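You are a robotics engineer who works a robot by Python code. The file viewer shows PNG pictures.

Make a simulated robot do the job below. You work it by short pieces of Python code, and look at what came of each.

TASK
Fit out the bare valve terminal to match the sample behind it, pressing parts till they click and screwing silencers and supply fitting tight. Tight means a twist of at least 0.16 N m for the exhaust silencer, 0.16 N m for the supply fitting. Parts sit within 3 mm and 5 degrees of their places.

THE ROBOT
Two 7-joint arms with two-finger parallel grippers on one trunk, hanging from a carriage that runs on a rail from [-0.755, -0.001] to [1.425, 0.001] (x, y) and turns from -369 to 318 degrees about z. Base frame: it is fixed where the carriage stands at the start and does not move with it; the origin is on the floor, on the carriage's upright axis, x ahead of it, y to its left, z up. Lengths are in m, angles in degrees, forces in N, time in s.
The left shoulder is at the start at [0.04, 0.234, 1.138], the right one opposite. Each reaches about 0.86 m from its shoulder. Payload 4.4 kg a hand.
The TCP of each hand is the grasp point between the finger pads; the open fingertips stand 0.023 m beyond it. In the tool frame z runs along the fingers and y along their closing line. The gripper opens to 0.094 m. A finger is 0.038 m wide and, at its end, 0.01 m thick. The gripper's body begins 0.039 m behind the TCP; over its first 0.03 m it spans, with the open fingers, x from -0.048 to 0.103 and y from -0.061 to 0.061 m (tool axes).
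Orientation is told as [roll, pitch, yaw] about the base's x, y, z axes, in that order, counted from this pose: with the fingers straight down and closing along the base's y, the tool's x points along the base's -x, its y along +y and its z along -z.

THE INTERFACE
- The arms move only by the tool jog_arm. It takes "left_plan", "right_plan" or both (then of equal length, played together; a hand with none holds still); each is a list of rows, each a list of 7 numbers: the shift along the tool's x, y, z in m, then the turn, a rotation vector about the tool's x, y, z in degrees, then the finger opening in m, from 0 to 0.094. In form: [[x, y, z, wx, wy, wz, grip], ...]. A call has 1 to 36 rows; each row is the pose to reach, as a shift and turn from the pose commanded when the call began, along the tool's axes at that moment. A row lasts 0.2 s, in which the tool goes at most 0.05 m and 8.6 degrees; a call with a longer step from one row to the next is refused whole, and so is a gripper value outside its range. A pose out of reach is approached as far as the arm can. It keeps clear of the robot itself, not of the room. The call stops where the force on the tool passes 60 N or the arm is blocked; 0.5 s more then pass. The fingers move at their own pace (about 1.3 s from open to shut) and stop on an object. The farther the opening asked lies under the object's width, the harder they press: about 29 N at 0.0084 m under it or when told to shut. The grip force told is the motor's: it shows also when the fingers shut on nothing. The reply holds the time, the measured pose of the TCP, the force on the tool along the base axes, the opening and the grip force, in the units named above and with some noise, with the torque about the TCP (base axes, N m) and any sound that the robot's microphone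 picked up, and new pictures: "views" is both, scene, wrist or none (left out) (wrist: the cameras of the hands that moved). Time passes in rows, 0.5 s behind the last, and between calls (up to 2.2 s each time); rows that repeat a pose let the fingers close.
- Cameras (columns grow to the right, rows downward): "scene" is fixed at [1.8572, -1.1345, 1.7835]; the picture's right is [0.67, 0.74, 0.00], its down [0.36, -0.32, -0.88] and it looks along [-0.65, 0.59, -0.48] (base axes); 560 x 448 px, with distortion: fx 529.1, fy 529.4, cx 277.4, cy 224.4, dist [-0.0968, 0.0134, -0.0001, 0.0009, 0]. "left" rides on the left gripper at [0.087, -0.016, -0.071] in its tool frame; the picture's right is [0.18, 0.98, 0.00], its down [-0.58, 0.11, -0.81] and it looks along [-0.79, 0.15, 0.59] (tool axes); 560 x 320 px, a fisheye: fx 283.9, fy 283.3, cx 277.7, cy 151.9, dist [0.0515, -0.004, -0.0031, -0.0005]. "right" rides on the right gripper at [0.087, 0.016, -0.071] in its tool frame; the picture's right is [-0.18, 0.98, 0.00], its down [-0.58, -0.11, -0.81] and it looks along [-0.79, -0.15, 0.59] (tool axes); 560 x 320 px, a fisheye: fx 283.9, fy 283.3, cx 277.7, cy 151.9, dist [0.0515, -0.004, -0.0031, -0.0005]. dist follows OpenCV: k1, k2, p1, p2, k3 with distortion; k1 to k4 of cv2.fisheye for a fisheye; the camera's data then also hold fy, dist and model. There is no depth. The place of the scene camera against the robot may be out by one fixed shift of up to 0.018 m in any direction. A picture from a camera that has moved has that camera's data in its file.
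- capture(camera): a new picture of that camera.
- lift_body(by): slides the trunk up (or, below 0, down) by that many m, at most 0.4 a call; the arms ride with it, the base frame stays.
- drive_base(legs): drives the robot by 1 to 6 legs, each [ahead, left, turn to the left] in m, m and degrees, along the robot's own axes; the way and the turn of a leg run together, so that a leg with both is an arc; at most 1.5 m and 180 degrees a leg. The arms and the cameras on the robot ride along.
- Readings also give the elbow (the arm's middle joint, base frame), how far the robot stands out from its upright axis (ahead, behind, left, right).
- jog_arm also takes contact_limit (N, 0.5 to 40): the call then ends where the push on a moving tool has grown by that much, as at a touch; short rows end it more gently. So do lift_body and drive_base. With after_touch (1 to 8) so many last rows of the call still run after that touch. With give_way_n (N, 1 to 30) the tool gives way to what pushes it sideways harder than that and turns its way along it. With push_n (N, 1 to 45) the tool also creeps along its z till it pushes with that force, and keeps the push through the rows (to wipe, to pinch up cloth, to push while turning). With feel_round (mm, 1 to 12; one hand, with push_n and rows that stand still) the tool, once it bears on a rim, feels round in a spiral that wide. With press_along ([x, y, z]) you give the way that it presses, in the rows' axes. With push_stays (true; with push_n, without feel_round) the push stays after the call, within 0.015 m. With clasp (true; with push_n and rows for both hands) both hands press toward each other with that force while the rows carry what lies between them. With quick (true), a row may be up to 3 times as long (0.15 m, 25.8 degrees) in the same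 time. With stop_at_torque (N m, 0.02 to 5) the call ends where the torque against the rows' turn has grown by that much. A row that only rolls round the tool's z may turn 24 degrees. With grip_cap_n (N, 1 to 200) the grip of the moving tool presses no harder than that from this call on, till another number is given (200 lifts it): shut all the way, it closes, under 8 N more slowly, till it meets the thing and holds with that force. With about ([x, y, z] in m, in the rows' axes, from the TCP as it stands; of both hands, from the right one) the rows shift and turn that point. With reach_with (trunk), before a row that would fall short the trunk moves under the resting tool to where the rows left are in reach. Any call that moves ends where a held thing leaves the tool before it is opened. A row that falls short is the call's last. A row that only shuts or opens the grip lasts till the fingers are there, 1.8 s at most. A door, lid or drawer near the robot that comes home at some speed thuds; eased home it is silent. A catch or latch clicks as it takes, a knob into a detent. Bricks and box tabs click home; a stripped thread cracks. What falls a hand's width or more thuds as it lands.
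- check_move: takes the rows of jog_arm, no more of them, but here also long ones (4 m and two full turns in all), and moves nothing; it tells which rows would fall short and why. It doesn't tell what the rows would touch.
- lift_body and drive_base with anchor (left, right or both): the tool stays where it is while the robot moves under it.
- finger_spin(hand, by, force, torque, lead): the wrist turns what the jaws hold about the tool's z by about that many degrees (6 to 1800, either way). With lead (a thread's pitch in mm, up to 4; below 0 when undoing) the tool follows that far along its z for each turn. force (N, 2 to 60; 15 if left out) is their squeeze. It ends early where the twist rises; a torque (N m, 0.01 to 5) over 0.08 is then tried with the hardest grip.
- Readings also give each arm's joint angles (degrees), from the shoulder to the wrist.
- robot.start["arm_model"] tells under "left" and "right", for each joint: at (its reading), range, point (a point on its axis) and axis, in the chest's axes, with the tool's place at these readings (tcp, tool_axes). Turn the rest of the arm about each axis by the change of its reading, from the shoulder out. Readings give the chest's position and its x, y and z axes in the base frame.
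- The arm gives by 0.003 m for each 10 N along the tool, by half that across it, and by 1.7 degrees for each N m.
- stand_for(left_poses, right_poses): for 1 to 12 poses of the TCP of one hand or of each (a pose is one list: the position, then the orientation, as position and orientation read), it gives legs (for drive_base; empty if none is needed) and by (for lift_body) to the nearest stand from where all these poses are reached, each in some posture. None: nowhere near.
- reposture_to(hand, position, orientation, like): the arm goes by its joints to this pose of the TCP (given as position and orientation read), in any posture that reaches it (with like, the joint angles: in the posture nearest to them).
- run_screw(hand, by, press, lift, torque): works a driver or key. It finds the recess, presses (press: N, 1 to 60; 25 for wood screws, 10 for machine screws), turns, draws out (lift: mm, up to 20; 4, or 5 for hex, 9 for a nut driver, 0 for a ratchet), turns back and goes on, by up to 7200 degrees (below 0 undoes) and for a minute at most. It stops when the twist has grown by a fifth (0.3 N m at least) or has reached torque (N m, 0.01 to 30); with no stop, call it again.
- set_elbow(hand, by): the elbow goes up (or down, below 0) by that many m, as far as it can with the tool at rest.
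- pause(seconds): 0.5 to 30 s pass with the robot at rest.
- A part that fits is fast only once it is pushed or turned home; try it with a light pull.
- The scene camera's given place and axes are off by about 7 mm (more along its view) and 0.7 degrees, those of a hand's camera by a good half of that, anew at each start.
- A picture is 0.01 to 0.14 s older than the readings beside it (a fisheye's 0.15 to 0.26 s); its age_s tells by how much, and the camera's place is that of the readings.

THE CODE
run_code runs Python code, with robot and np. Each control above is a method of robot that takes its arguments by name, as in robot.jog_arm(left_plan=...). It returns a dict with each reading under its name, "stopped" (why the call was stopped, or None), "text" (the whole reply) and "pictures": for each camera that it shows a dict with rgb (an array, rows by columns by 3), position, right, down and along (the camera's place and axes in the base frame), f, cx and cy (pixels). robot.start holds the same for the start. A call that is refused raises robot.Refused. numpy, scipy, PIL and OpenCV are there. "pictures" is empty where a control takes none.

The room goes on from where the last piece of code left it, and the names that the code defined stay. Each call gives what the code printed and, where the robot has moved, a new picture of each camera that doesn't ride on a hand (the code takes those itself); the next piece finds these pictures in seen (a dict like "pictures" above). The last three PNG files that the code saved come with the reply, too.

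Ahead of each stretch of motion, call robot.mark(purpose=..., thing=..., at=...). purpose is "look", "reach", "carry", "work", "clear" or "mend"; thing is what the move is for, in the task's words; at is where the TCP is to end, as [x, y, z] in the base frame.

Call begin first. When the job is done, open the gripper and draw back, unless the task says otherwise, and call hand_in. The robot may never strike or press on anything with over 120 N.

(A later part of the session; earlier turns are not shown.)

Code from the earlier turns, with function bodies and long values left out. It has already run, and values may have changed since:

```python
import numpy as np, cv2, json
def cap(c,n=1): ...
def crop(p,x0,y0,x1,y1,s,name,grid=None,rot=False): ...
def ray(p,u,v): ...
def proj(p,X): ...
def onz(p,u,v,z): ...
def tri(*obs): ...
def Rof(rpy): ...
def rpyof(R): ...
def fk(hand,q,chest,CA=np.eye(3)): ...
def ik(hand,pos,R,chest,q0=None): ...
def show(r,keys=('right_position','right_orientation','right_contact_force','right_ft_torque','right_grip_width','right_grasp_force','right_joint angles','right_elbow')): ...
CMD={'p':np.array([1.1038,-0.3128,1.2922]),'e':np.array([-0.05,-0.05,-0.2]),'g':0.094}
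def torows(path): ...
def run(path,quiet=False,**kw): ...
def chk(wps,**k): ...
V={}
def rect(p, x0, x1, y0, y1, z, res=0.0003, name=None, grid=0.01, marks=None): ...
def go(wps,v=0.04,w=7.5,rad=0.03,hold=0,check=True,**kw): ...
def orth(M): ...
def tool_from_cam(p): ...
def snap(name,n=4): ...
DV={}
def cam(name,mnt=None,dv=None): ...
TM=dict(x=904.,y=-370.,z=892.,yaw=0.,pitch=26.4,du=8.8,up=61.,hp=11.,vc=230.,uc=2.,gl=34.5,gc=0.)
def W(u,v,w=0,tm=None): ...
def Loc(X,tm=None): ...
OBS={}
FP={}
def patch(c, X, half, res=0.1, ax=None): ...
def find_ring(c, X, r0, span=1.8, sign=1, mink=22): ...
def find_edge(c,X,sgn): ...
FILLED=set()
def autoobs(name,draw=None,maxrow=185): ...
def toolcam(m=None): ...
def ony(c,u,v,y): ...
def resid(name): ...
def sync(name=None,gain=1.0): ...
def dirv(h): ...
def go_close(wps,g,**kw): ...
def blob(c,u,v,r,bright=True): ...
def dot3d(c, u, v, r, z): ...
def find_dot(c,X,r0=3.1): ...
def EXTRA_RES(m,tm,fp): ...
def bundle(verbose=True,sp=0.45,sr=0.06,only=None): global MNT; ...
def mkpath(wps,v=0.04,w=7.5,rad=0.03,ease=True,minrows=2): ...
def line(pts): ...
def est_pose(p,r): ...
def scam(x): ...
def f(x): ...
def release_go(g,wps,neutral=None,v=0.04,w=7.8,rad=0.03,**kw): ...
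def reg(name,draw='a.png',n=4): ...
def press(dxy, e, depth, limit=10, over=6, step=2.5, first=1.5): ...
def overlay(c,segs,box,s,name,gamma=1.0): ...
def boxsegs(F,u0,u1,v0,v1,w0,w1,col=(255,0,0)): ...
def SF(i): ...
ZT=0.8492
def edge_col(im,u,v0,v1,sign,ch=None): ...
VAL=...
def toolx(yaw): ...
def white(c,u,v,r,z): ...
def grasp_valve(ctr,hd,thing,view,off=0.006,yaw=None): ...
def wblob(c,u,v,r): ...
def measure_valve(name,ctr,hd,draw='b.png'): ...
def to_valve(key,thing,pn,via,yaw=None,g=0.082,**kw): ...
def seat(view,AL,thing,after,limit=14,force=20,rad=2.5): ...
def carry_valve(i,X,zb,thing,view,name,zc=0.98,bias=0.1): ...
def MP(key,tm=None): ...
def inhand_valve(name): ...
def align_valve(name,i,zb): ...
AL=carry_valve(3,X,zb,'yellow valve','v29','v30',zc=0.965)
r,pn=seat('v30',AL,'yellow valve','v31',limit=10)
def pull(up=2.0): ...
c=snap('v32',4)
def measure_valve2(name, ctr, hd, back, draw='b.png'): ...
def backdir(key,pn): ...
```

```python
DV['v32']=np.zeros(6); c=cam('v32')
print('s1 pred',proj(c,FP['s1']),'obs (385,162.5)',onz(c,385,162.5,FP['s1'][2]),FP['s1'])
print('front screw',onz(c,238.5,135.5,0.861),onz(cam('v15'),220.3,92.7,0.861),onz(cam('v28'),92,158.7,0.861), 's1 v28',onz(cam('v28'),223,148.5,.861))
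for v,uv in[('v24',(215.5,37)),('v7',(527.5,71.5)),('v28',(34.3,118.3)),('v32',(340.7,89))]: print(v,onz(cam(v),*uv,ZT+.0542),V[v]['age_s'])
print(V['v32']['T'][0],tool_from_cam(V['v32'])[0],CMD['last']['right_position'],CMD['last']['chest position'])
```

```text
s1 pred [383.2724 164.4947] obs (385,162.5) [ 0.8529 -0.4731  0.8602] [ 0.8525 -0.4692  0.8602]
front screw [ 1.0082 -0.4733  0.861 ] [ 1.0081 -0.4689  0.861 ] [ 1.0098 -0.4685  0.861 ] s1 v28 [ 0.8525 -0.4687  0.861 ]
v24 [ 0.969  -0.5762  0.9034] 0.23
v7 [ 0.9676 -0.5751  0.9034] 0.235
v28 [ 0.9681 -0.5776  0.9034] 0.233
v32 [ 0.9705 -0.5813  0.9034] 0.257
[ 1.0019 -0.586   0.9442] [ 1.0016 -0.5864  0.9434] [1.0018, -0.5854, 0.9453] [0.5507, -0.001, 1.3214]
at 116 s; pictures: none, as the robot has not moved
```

```python
def mkpath(wps,v=0.04,w=7.5,rad=0.03,ease=True,minrows=2,settle=True):
    Q=[np.r_[CMD['p'],CMD['e'],CMD['g']]]
    for p,e,g in wps:
        Q.append(np.r_[p,Q[-1][3:6] if e is None else e,Q[-1][6] if g is None else g])
    def L(a,b): return max(np.linalg.norm(a[:3]-b[:3])/v,np.linalg.norm(a[3:6]-b[3:6])/w,1e-6)
    D=[Q[0]]
    for i in range(1,len(Q)-1):
        a,b,c=Q[i-1],Q[i],Q[i+1]
        fa=min(.5,rad/max(np.linalg.norm(a[:3]-b[:3]),1e-6)); fc=min(.5,rad/max(np.linalg.norm(c[:3]-b[:3]),1e-6))
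        p0=b+(a-b)*fa; p2=b+(c-b)*fc
        for t in np.linspace(0,1,9): D.append((1-t)**2*p0+2*t*(1-t)*b+t*t*p2)
    D.append(Q[-1]); D=np.array(D)
    s=np.r_[0,np.cumsum([L(D[i],D[i+1]) for i in range(len(D)-1)])]
    if ease and s[-1]>1.55:
        m=max(0,int(np.ceil(s[-1]-1.55))); wt=np.array([.6]+[1]*m+([.62,.25,.07,.015,.003] if settle else [.62,.28,.06]))
    elif ease: wt=np.array([1,1,.3,.05]) if s[-1]>.7 else np.array([1,.3,.05])
    else: wt=np.ones(max(minrows,int(np.ceil(s[-1]))))
    ss=np.cumsum(wt)/wt.sum()*s[-1]
    return np.array([[np.interp(x,s,D[:,k]) for k in range(7)] for x in ss])
def go_close(wps,g,**kw):
    path=mkpath(wps,settle=False,**{k:kw.pop(k) for k in('v','w','rad') if k in kw}); last=path[-1].copy(); last[6]=g
    path=np.vstack([path,last]); t=robot.check_move(right_plan=torows(path))['text']
    if 'short' in t: raise RuntimeError(t)
    return run(path,**kw)
grasp_valve(np.array([0.9895,-0.5641]),30.6,'green valve','v32',off=0.0075)
c=snap('v33',4); X,zb=inhand_valve('v33'); assert X[0]<-0.0052
AL=carry_valve(2,X,zb,'green valve','v33','v34',zc=0.965)
```

```text
stopped: None t 117.8
position=[0.9932, -0.5703, 0.8867]; orientation=[0.1, 0.1, 120.4]; contact_force=[0.1, 0.9, 0.1]; ft_torque=[0.02, -0.01, -0.02]; grip_width=0.0715; grasp_force=29.3; joint angles=[61.8, 69.1, -98.4, 75.4, 88.3, -53.9, -112.8]; elbow=[0.7287, -0.5741, 1.2428]
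EXTRA {"right joints allow a turn about the tool's z of": [280.0, -60.0]}
  meas-cmd mm [-0.1  0.3  0.5]
zb 36.93 dot [ -7.94 -23.83   4.83] 5.38
stopped: None t 120.6
position=[0.9061, -0.3576, 0.9359]; orientation=[-0.2, 0.2, 90.3]; contact_force=[0.6, 0.1, -1.5]; ft_torque=[-0.04, 0.02, -0.01]; grip_width=0.0715; grasp_force=29.2; joint angles=[64.9, 71.2, -101.8, 120.0, 62.7, -64.4, -34.4]; elbow=[0.72, -0.579, 1.2501]
EXTRA {"right joints allow a turn about the tool's z of": [210.0, -140.0]}
  meas-cmd mm [-1.9  1.3  0.1]
v34 7 radii [np.float64(5.11), np.float64(4.73)]
v34 6 radii [np.float64(5.14)]
mount [-0.05 -5.88 -3.8  -0.2  -0.21  0.12] sd [0.25 0.22 0.66 0.04 0.05 0.08]
x=907.97(0.22) y=-377.95(0.23) z=890.36(0.65) yaw=0.02(0.08) pitch=27.01(0.04) du=8.99(0.02) up=61.92(0.11) hp=11.55(0.08) vc=236.69(0.36) uc=1.95(0.10) gl=36.03(0.07) gc=0.01(0.05) gz=-0.57(0.09)
v34 6 rms 0.12 max 0.28 ('p', 1) [ 0.03 -0.62  0.38 -0.02 -0.02  0.01]
tcp loc [-1.18 19.83 45.74] [-0.26  0.29 90.34]
edge [ -9.99 -10.37 -10.25 -10.54 -10.64 -10.59 -10.87] fit [  0.0115 -10.4448] wb 8.81
du,dv,dyaw 1.43 -0.74 -0.66 yaw now 90.34
at 121 s; pictures: scene, a.png, b.png
```

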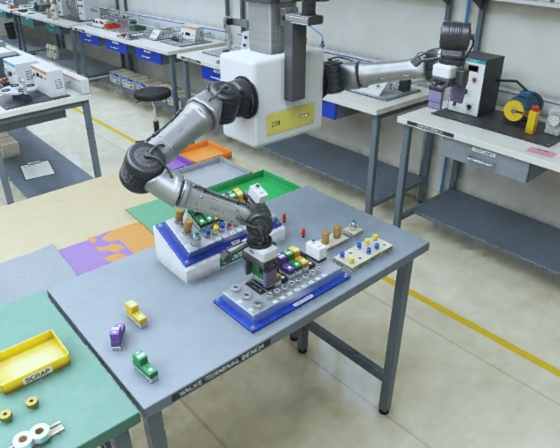

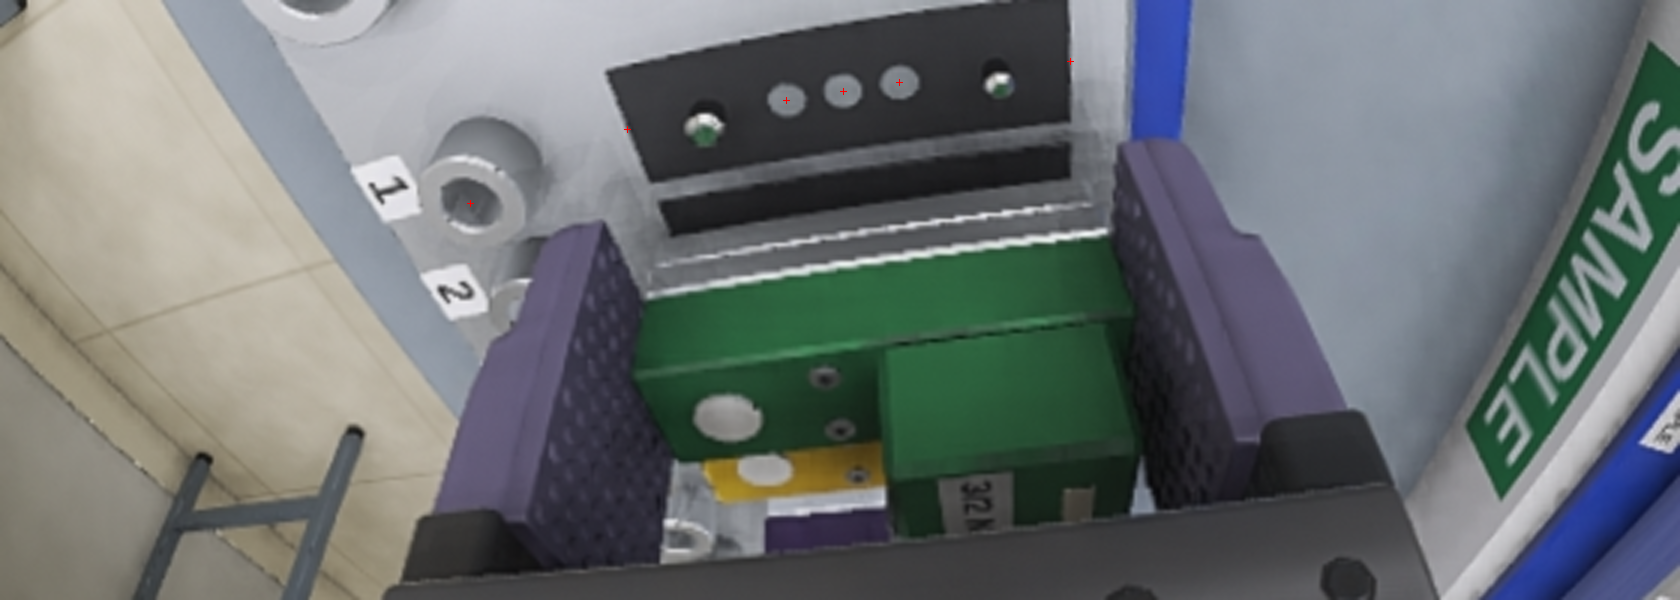

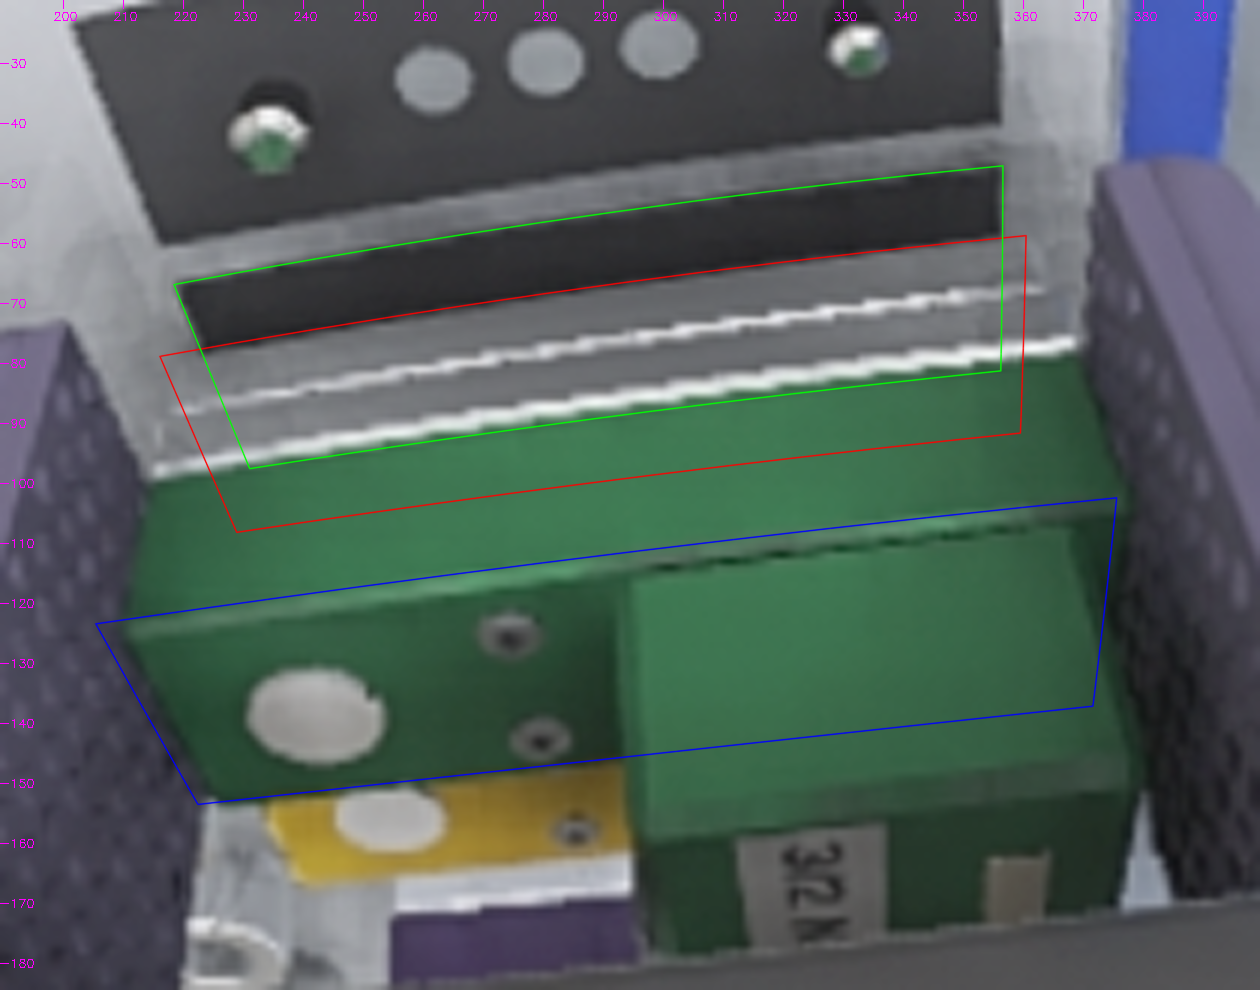

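```python
r,pn=seat('v34',(AL[0],AL[1],AL[2]+0.15,AL[3]),'green valve','v35',limit=10)
ctr,hd=VAL['G3']=(np.array([0.9635,-0.7615,.89]),5.0)
for dz in(0,):
    for z in(0.945,0.886):
        pos=ctr+(0.026 if z>.9 else .005)*toolx(hd+90); pos[2]=z
        print(robot.check_move(right_plan=torows([np.r_[pos,0,0,hd+90,0.09]]))['text'])
```

```text
press: stopped in row 5 (right hand): | heard None | loc [ 0.1 18.3 40.6] [0.1, 0.0, 89.8] F [-0.2, 0.0, 0.6] T [0.01, -0.05, 0.04] gw 0.0715
feel: stopped in row 3 (right hand): it sank and bears again, or is held from two sides; the commanded pose is now the measured one | went [-0.0003, 0.0002, -0.0038] | heard snap | loc [-0.2 19.1 36.9]
v35 4 radii [np.float64(5.08)]
v35 4 radii [np.float64(5.09)]
mount [-0.06 -5.89 -3.8  -0.2  -0.2   0.12] sd [0.25 0.21 0.66 0.04 0.05 0.08]
x=907.97(0.21) y=-377.94(0.22) z=890.36(0.64) yaw=0.02(0.08) pitch=27.01(0.04) du=8.99(0.02) up=61.92(0.11) hp=11.55(0.08) vc=236.67(0.35) uc=1.95(0.10) gl=36.03(0.06) gc=0.01(0.05) gz=-0.58(0.09)
v35 4 rms 0.06 max 0.13 ('p', 1) [-0.01 -0.12  0.15 -0.   -0.01  0.01]
tcp loc [ 0.14 19.35 36.46] [ 0.07  0.17 89.81]
pull: dz 0.0 F [2.6, -3.0, -7.8] heard None
every row is in reach
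every row is in reach
at 125 s; pictures: scene, a.png
```

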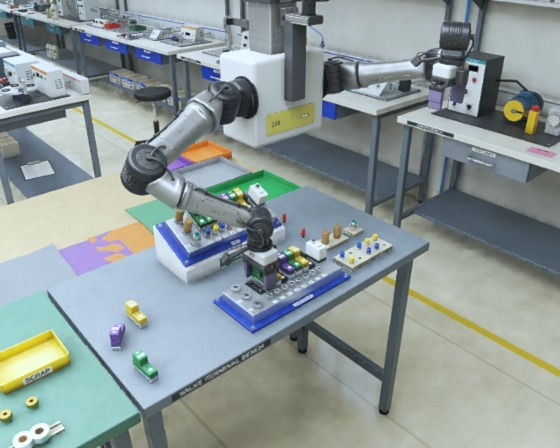

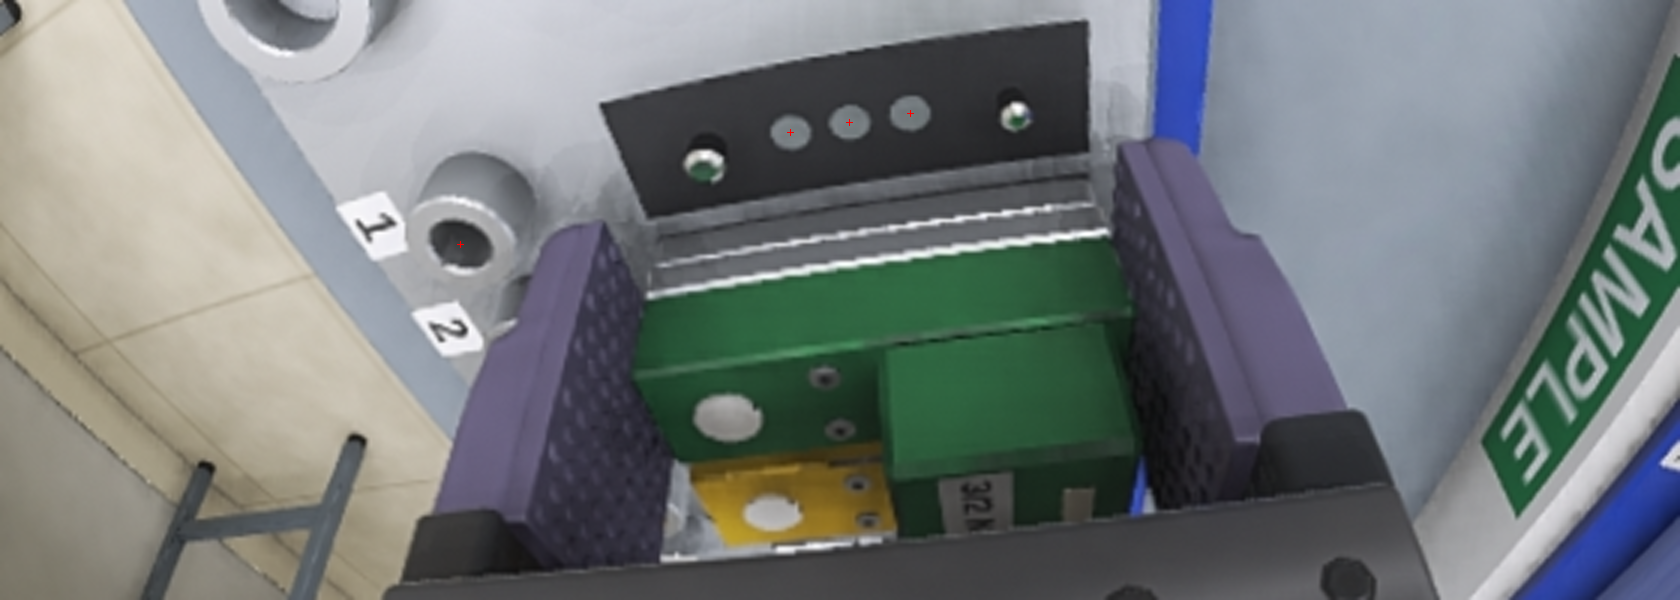

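```python
to_valve('G3','green valve',pn,None)
c=snap('v36',4); crop(c,0,0,560,200,3,'a.png',20); C,h=measure_valve('v36',*VAL['G3'])
```

```text
stopped: None t 129.6
position=[0.966, -0.7857, 0.9438]; orientation=[0.1, 0.1, 95.1]; contact_force=[0.5, -0.5, 0.4]; ft_torque=[0.0, -0.01, 0.01]; grip_width=0.0895; grasp_force=0.0; joint angles=[60.6, 60.6, -90.8, 19.1, 110.9, -68.1, -140.6]; elbow=[0.7754, -0.5435, 1.2186]
EXTRA {"right joints allow a turn about the tool's z of": [320.0, -30.0]}
  meas-cmd mm [ 0.2  1.7 -1.2]
 mark (np.int64(256), np.int64(84)) [ 0.9868 -0.7587  0.8813] 5.23
 mark (np.int64(338), np.int64(97)) [ 0.9392 -0.7634  0.9034] 3.4
valve [ 0.9631 -0.761   0.8492] 5.55 len 47.8
at 130 s; pictures: scene, a.png, b.png
```

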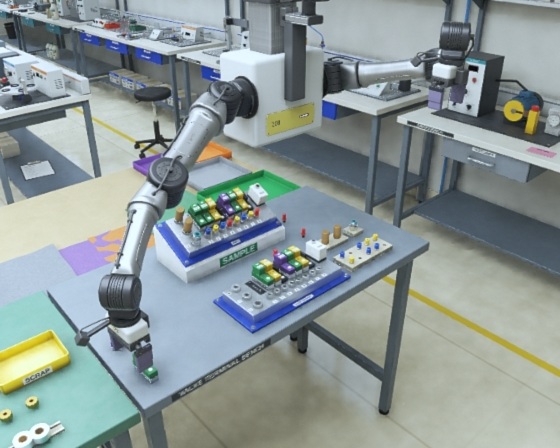

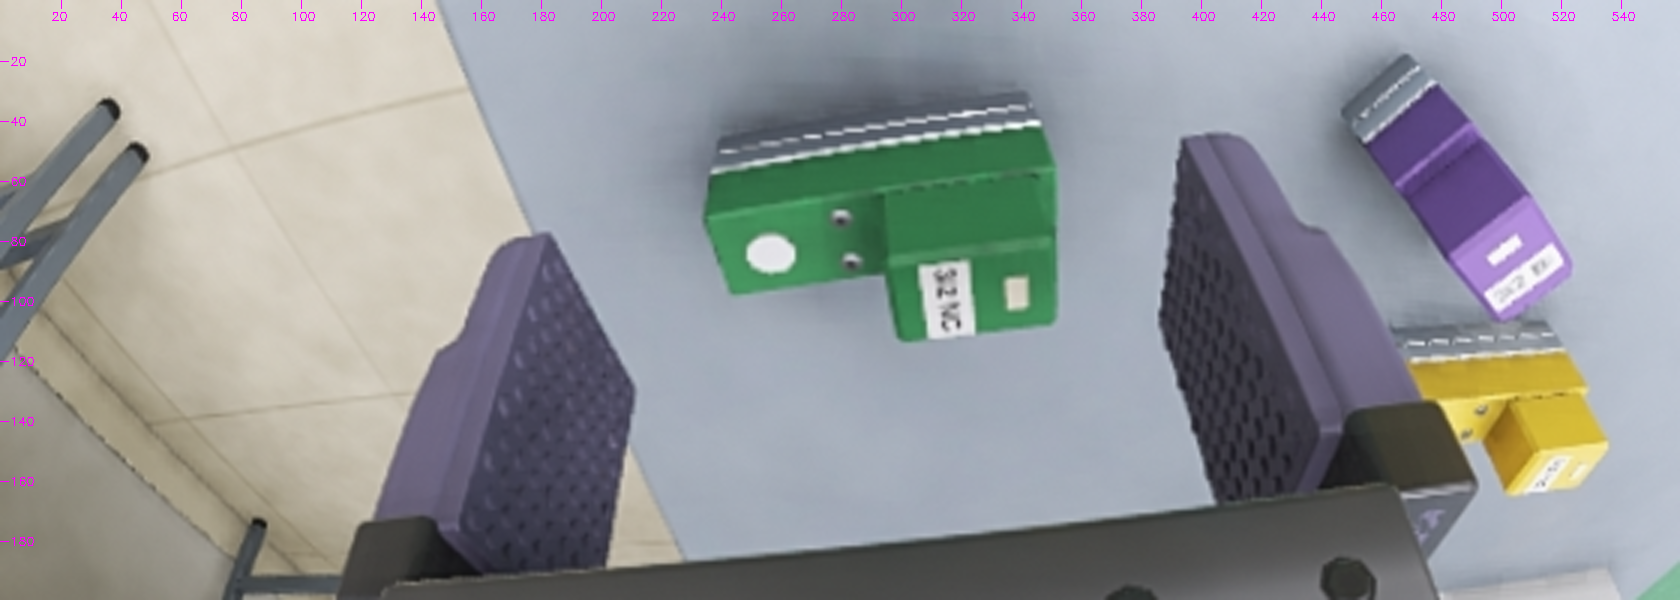

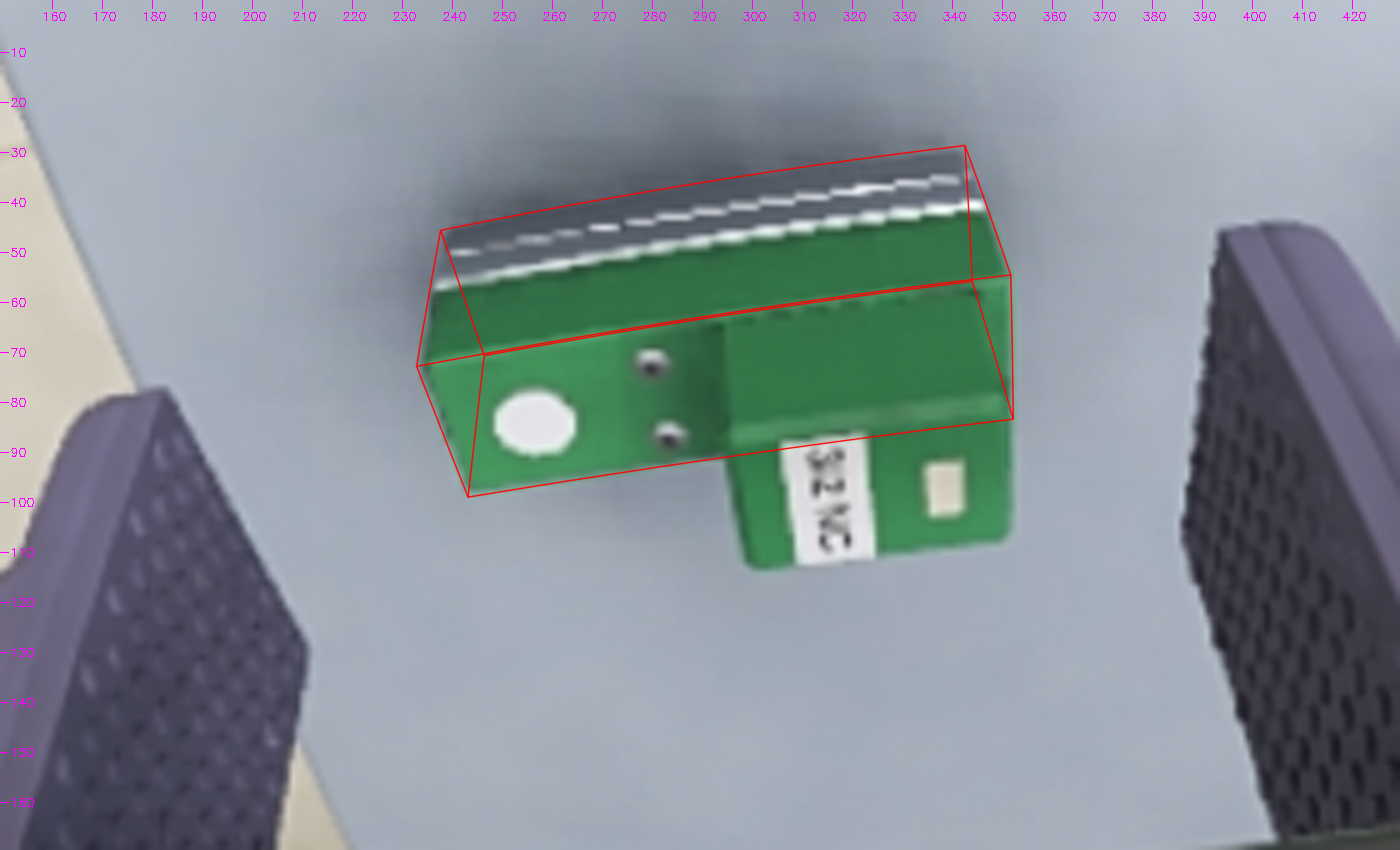

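```python
grasp_valve(C+0.0005*dirv(h+90),h,'green valve','v36',off=0.0075); print(CMD['last']['chest position'])
c=snap('v37',4); overlay(c,[],(170,0,400,170),5,'c.png',.8); X,zb=inhand_valve('v37')
```

```text
Traceback (most recent call last):
  File "code73", line 2, in <module>
    grasp_valve(C+0.0005*dirv(h+90),h,'green valve','v36',off=0.0075); print(CMD['last']['chest position'])
    ~~~~~~~~~~~^^^^^^^^^^^^^^^^^^^^^^^^^^^^^^^^^^^^^^^^^^^^^^^^^^^^^^
  File "code49", line 6, in grasp_valve
    return go_close([(tgt+[0,0,0.035],[0,0,yaw],0.088),(tgt,None,None)],0.0,v=0.03,rad=0.015)
  File "code70", line 24, in go_close
    if 'short' in t: raise RuntimeError(t)
                     ^^^^^^^^^^^^^^^^^^^^^
RuntimeError: right hand would fall short: row 4, 5, 6 (row 4: the arm is stretched; short by 0.006 m and 0.0 degrees; the last pose is in reach with the trunk moved by -0.05 m; with reach_with the robot looks for a place from which the rows are in reach)
at 130 s; pictures: scene
```

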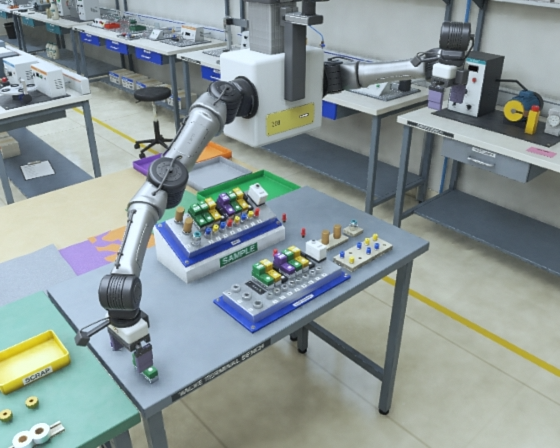

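```python
tg=C+0.007*toolx(h+90); tg[2]=ZT+0.037
robot.mark(purpose='reach',thing='green valve',at=tg.tolist())
r=robot.lift_body(by=-0.04); CMD['last']=r; show(r); print(r['chest position'])
c=snap('v36b',2); CMD['p']=CMD['p']-[0,0,0.04]; sync('v36b',0.8)
go_close([(tg,[0,0,h+90],0.088)],0.0,v=0.02)
c=snap('v37',4); overlay(c,[],(170,0,400,170),5,'c.png',.8); X,zb=inhand_valve('v37')
```

```text
stopped: None t 130.9
position=[0.9655, -0.7858, 0.9039]; orientation=[0.2, 0.1, 95.1]; contact_force=[0.1, 0.5, 0.3]; ft_torque=[-0.02, -0.01, -0.04]; grip_width=0.0895; grasp_force=0.1; joint angles=[60.6, 60.2, -91.9, 18.6, 112.2, -67.8, -141.0]; elbow=[0.7743, -0.5433, 1.177]
[0.5506, 0.0009, 1.283]
stopped: None t 132.9
position=[0.964, -0.7683, 0.8858]; orientation=[-0.3, -0.2, 95.5]; contact_force=[0.4, 0.3, 0.4]; ft_torque=[-0.01, -0.01, 0.03]; grip_width=0.0716; grasp_force=28.5; joint angles=[58.9, 64.1, -92.5, 29.7, 111.4, -63.6, -134.9]; elbow=[0.7519, -0.5591, 1.1796]
EXTRA {"right joints allow a turn about the tool's z of": [310.0, -30.0]}
  meas-cmd mm [ 0.2 -0.3 -0.4]
zb 37.31 dot [ -6.9  -23.78   5.21] 5.33
at 133 s; pictures: scene, c.png
```

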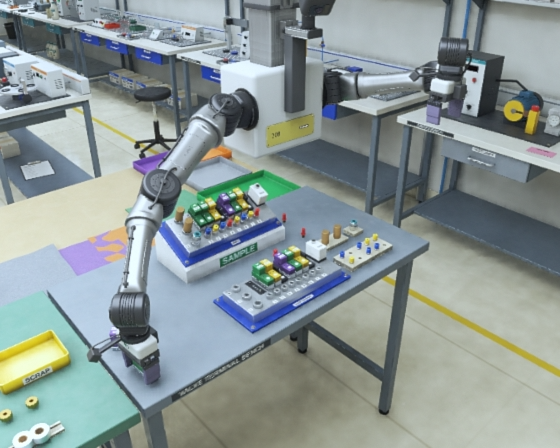

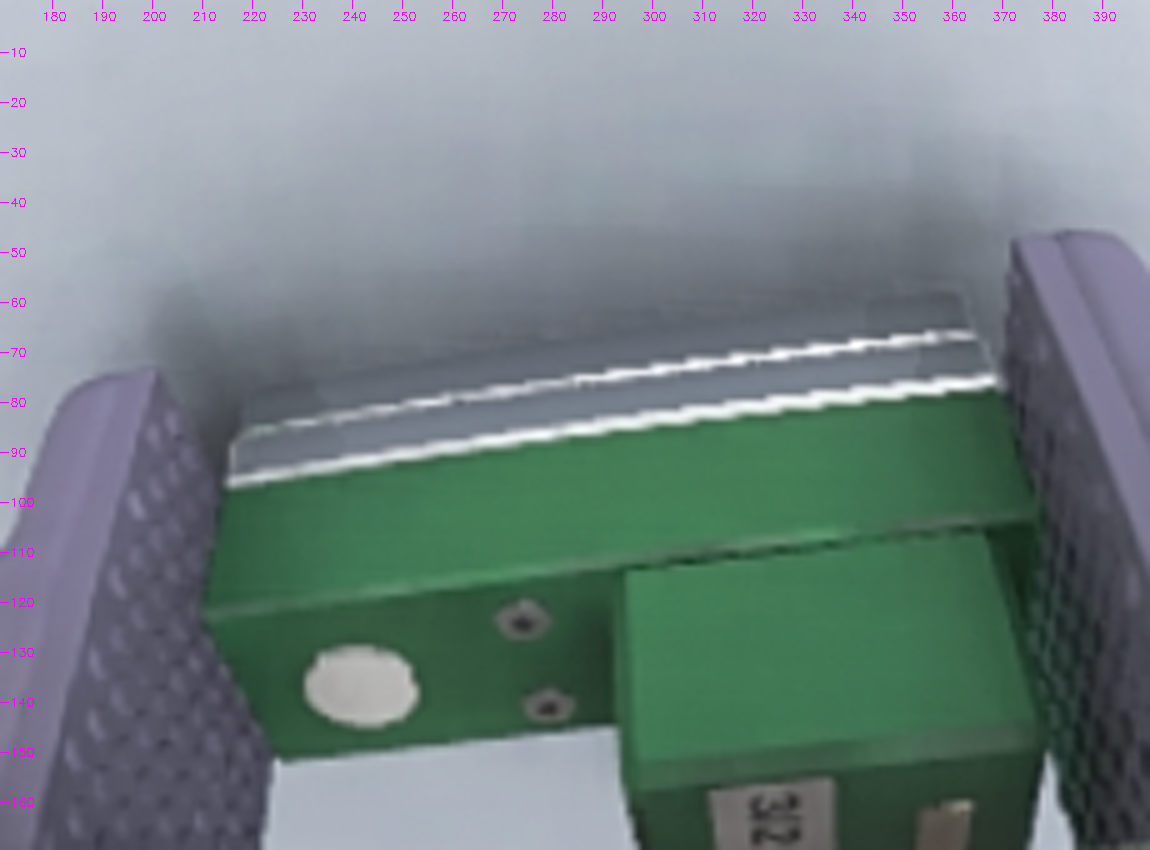

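```python
tgt=W(0.1,X[0]*1000+0.1,0); tgt[2]=W(0,0,8.5)[2]+zb
robot.mark(purpose='carry',thing='green valve',at=tgt.tolist())
r=robot.lift_body(by=0.07); CMD['last']=r; print(r['chest position'],r['right_position'],r['stopped'])
c=snap('v37b',1); CMD['p']=CMD['p']+[0,0,0.07]; sync('v37b',0.8)
top=tgt+[0,-0.004,0]; top[2]=0.965
go([(top,[0,0,90+TM['yaw']],None),(tgt,None,None)],v=0.042,rad=0.02)
FILLED.add(1); c=reg('v38'); AL=align_valve('v38',1,zb)
```

```text
[0.5499, 0.0007, 1.3565] [0.9636, -0.7672, 0.9562] None
stopped: None t 137.6
position=[0.9093, -0.3853, 0.9368]; orientation=[0.2, -0.2, 90.0]; contact_force=[-0.6, -0.9, -0.9]; ft_torque=[-0.02, 0.01, 0.01]; grip_width=0.0715; grasp_force=28.5; joint angles=[60.7, 71.8, -100.7, 114.3, 63.2, -59.9, -39.5]; elbow=[0.713, -0.5814, 1.2744]
EXTRA {"right joints allow a turn about the tool's z of": [210.0, -140.0]}
  meas-cmd mm [ 1.2 -0.6  0.6]
v38 0 radii []
v38 0 radii []
mount [-0.06 -5.89 -3.8  -0.2  -0.2   0.12] sd [0.25 0.21 0.66 0.04 0.05 0.08]
x=907.97(0.21) y=-377.94(0.22) z=890.36(0.64) yaw=0.02(0.08) pitch=27.01(0.04) du=8.99(0.02) up=61.92(0.11) hp=11.55(0.08) vc=236.67(0.35) uc=1.95(0.10) gl=36.03(0.06) gc=0.01(0.05) gz=-0.58(0.09)
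tcp loc [ 0.42 -7.77 45.97] [ 0.22 -0.16 90.01]
edge [-11.79 -11.89 -11.76 -11.38 -11.27 -11.21 -11.24] fit [ -0.0121 -11.5123] wb 8.65
du,dv,dyaw -0.17 0.62 0.7 yaw now 90.01
at 138 s; pictures: scene, a.png, b.png
```

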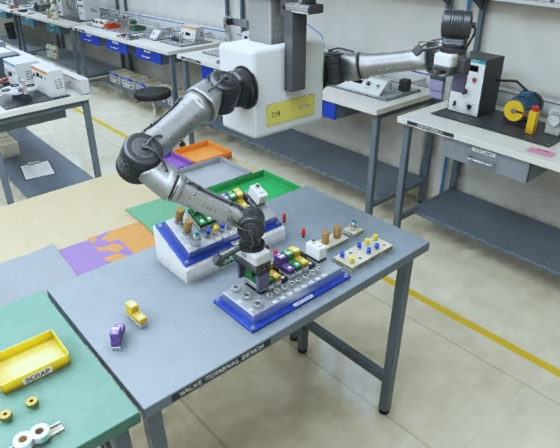

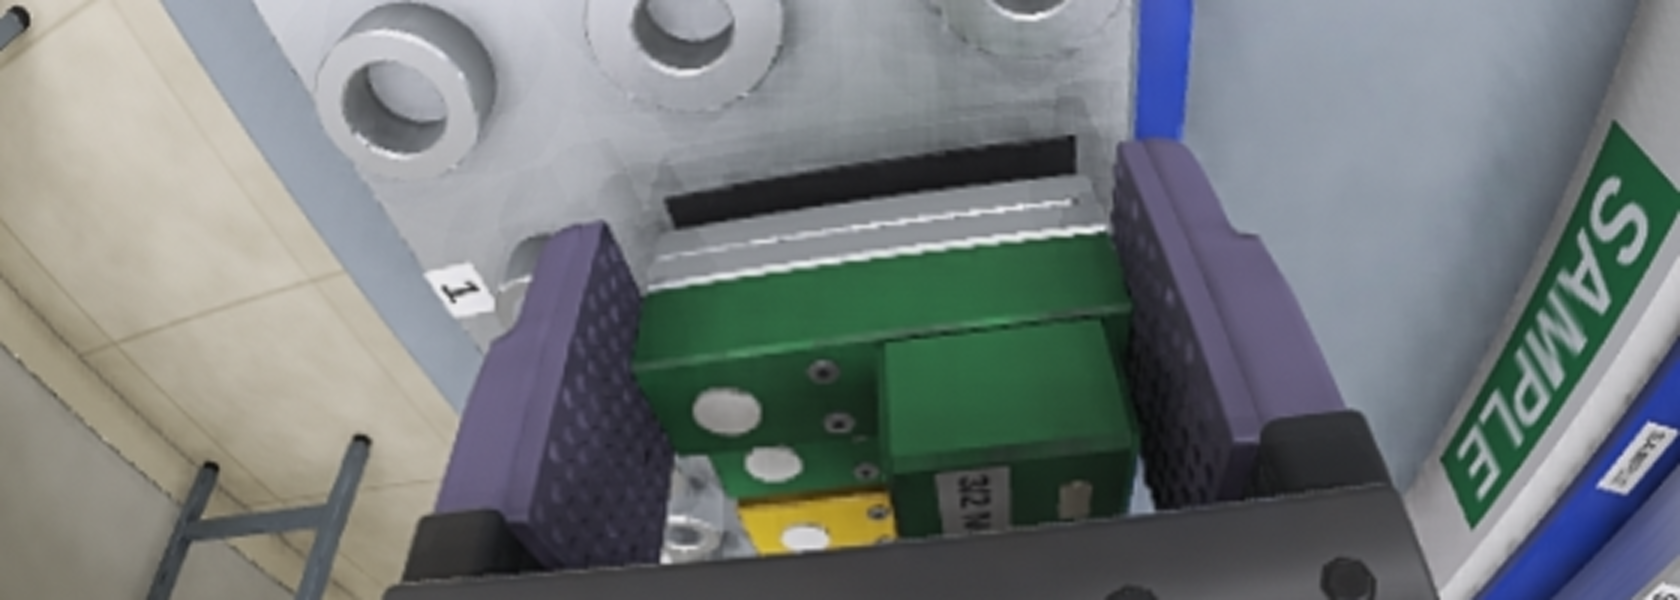

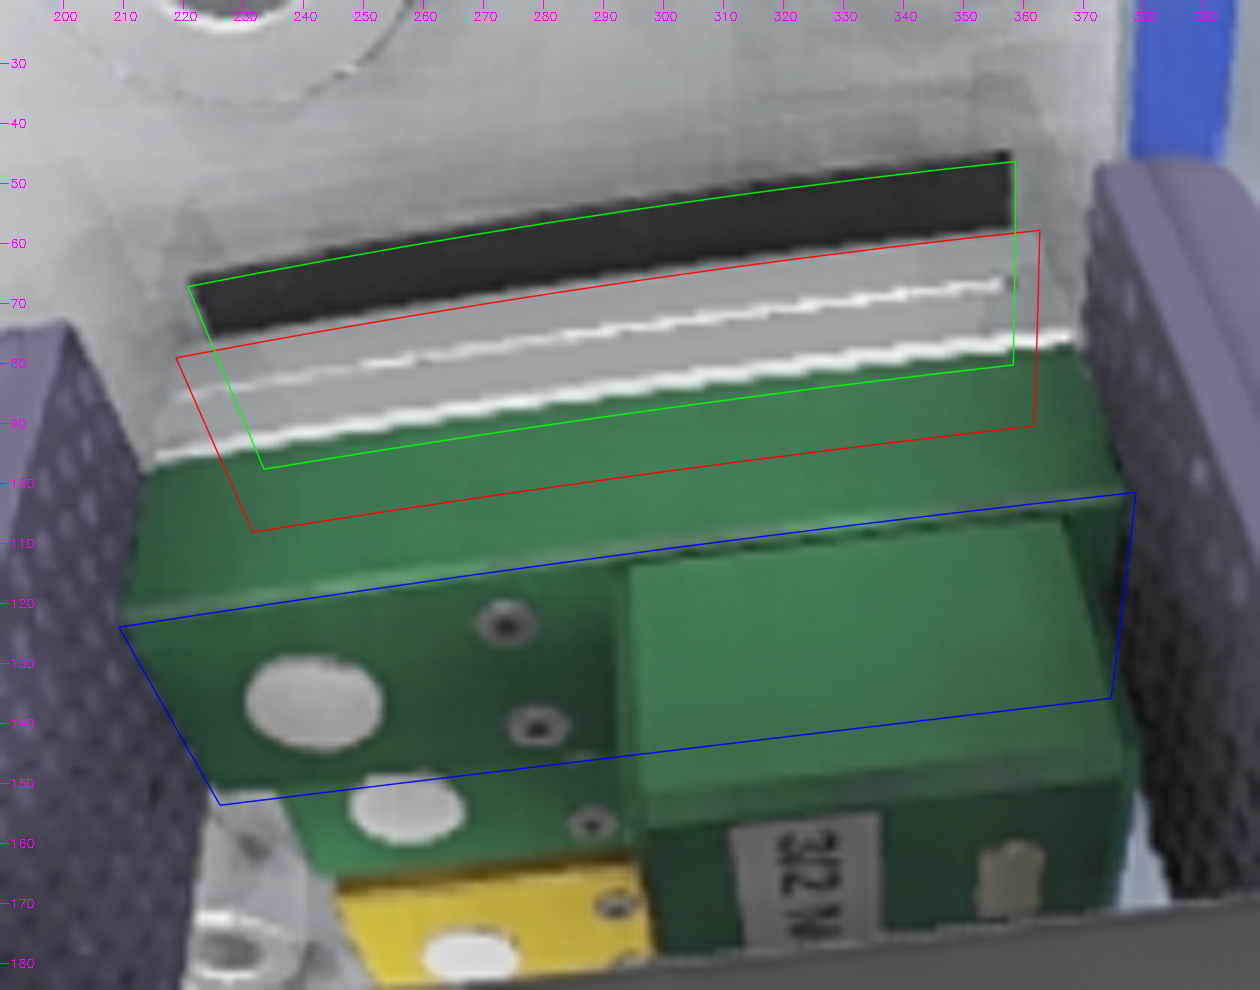

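```python
_MP1=MP
def MP(key,tm=None):
    tm=tm or TM
    if key[0]=='g': return W(key[2]*35.9,(key[1]-1)*tm['pitch']-11.35,-.57,tm)
    return _MP1(key,tm)
OBS['v38']={('g',1,1):(221,65.5,.35),('g',1,-1):(357.6,44.4,.35),('w',2):(257.2,154,.8)}
bundle(sp=.5,sr=.08,only=['v38']); resid('v38'); print(Loc(cam('v38')['t'])); AL=align_valve('v38',1,zb)
r,pn=seat('v38',AL,'green valve','v39',limit=10)
```

```text
mount [ 0.01 -5.84 -3.89 -0.2  -0.21  0.12] sd [0.24 0.21 0.66 0.04 0.05 0.08]
x=907.97(0.21) y=-378.05(0.22) z=890.30(0.64) yaw=0.02(0.08) pitch=27.03(0.04) du=9.00(0.02) up=61.97(0.11) hp=11.56(0.08) vc=236.87(0.34) uc=1.95(0.10) gl=36.06(0.06) gc=0.01(0.05) gz=-0.57(0.09)
v38 3 rms 0.26 max 0.34 ('w', 2) [-0.11  0.5   0.77  0.01  0.01 -0.01]
('g', 1, 1) [221.   65.5] [-0.31  0.06]
('g', 1, -1) [357.6  44.4] [0.3  0.25]
('w', 2) [257.2 154. ] [ 0.24 -0.34]
[ 0.3196 -7.1624 46.7934]
edge [-11.25 -11.29 -11.22 -10.78 -10.66 -10.59 -10.62] fit [ -0.0133 -10.9252] wb 9.48
du,dv,dyaw -0.07 0.04 0.76 yaw now 90.0
press: stopped in row 5 (right hand): | heard None | loc [ 0.5 -7.9 41.5] [-0.1, 0.1, 90.5] F [-1.0, -0.2, 1.7] T [0.01, 0.02, -0.01] gw 0.0715
feel: stopped in row 3 (right hand): it sank and bears again, or is held from two sides; the commanded pose is now the measured one | went [-0.0006, 0.0001, -0.0041] | heard snap | loc [-0.2 -6.8 37.5]
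v39 0 radii []
v39 0 radii []
mount [ 0.01 -5.84 -3.89 -0.2  -0.21  0.12] sd [0.24 0.21 0.66 0.04 0.05 0.08]
x=907.97(0.21) y=-378.05(0.22) z=890.30(0.64) yaw=0.02(0.08) pitch=27.03(0.04) du=9.00(0.02) up=61.97(0.11) hp=11.56(0.08) vc=236.87(0.34) uc=1.95(0.10) gl=36.06(0.06) gc=0.01(0.05) gz=-0.57(0.09)
tcp loc [ 0.42 -7.01 37.22] [-0.24 -0.12 90.54]
pull: dz 0.0 F [2.1, -4.2, -6.6] heard None
at 143 s; pictures: scene, b.png, a.png
```

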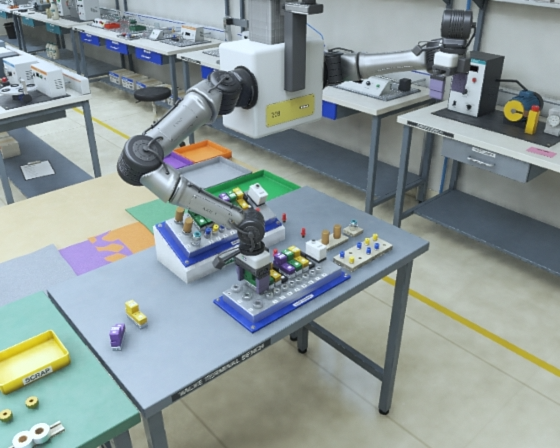

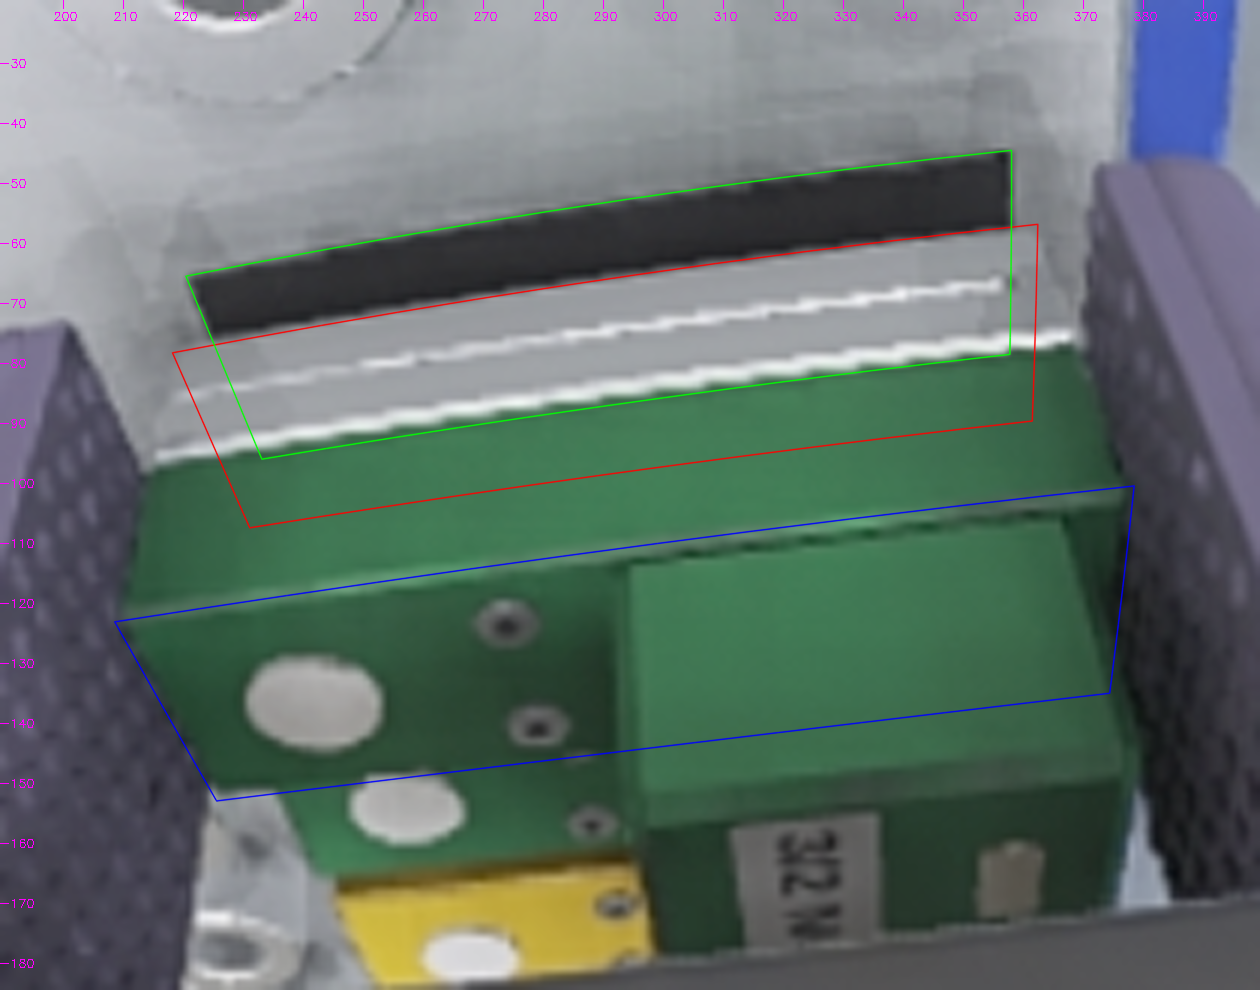

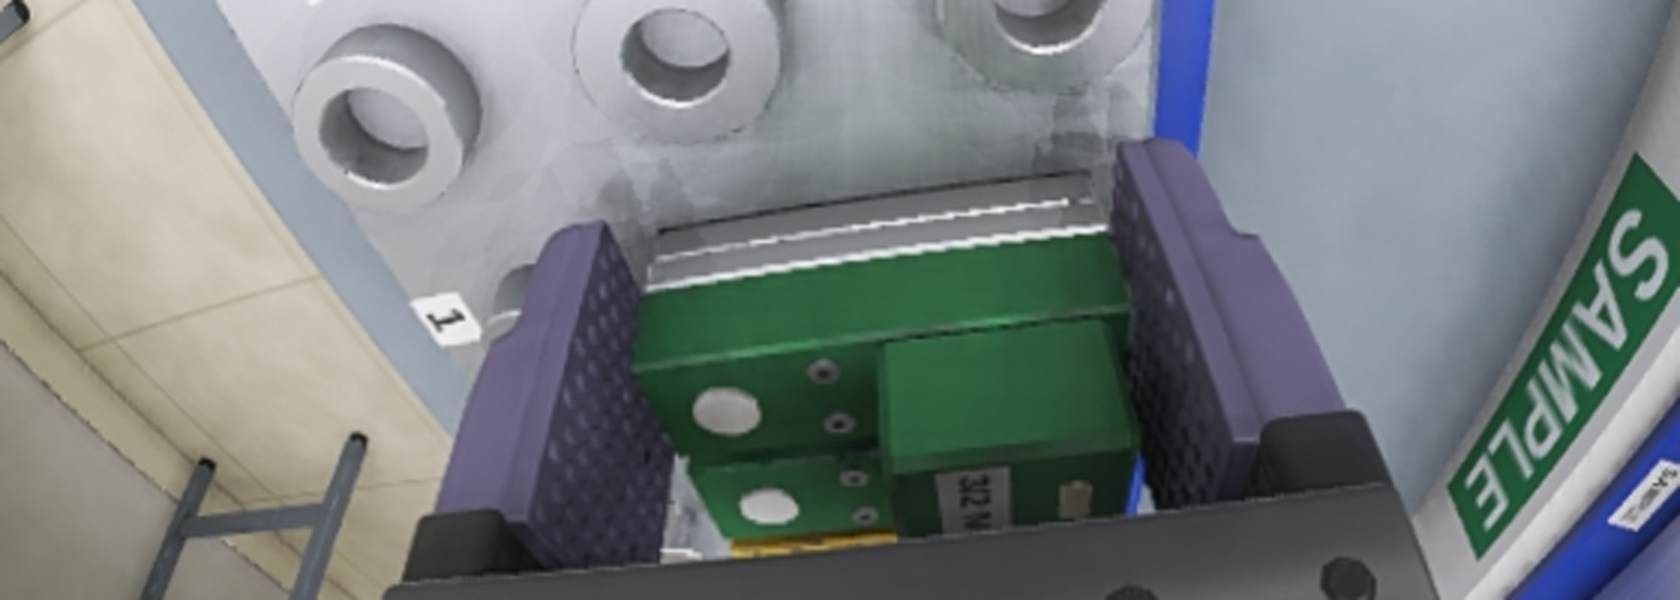

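```python
crop(V['v18'],445,25,515,95,11,'a.png',10); crop(V['v5b'],185,140,235,195,14,'b.png',10); crop(V['v6'],80,145,235,200,9,'c.png',10)
```

```text
at 143 s; pictures: a.png, b.png, c.png
```

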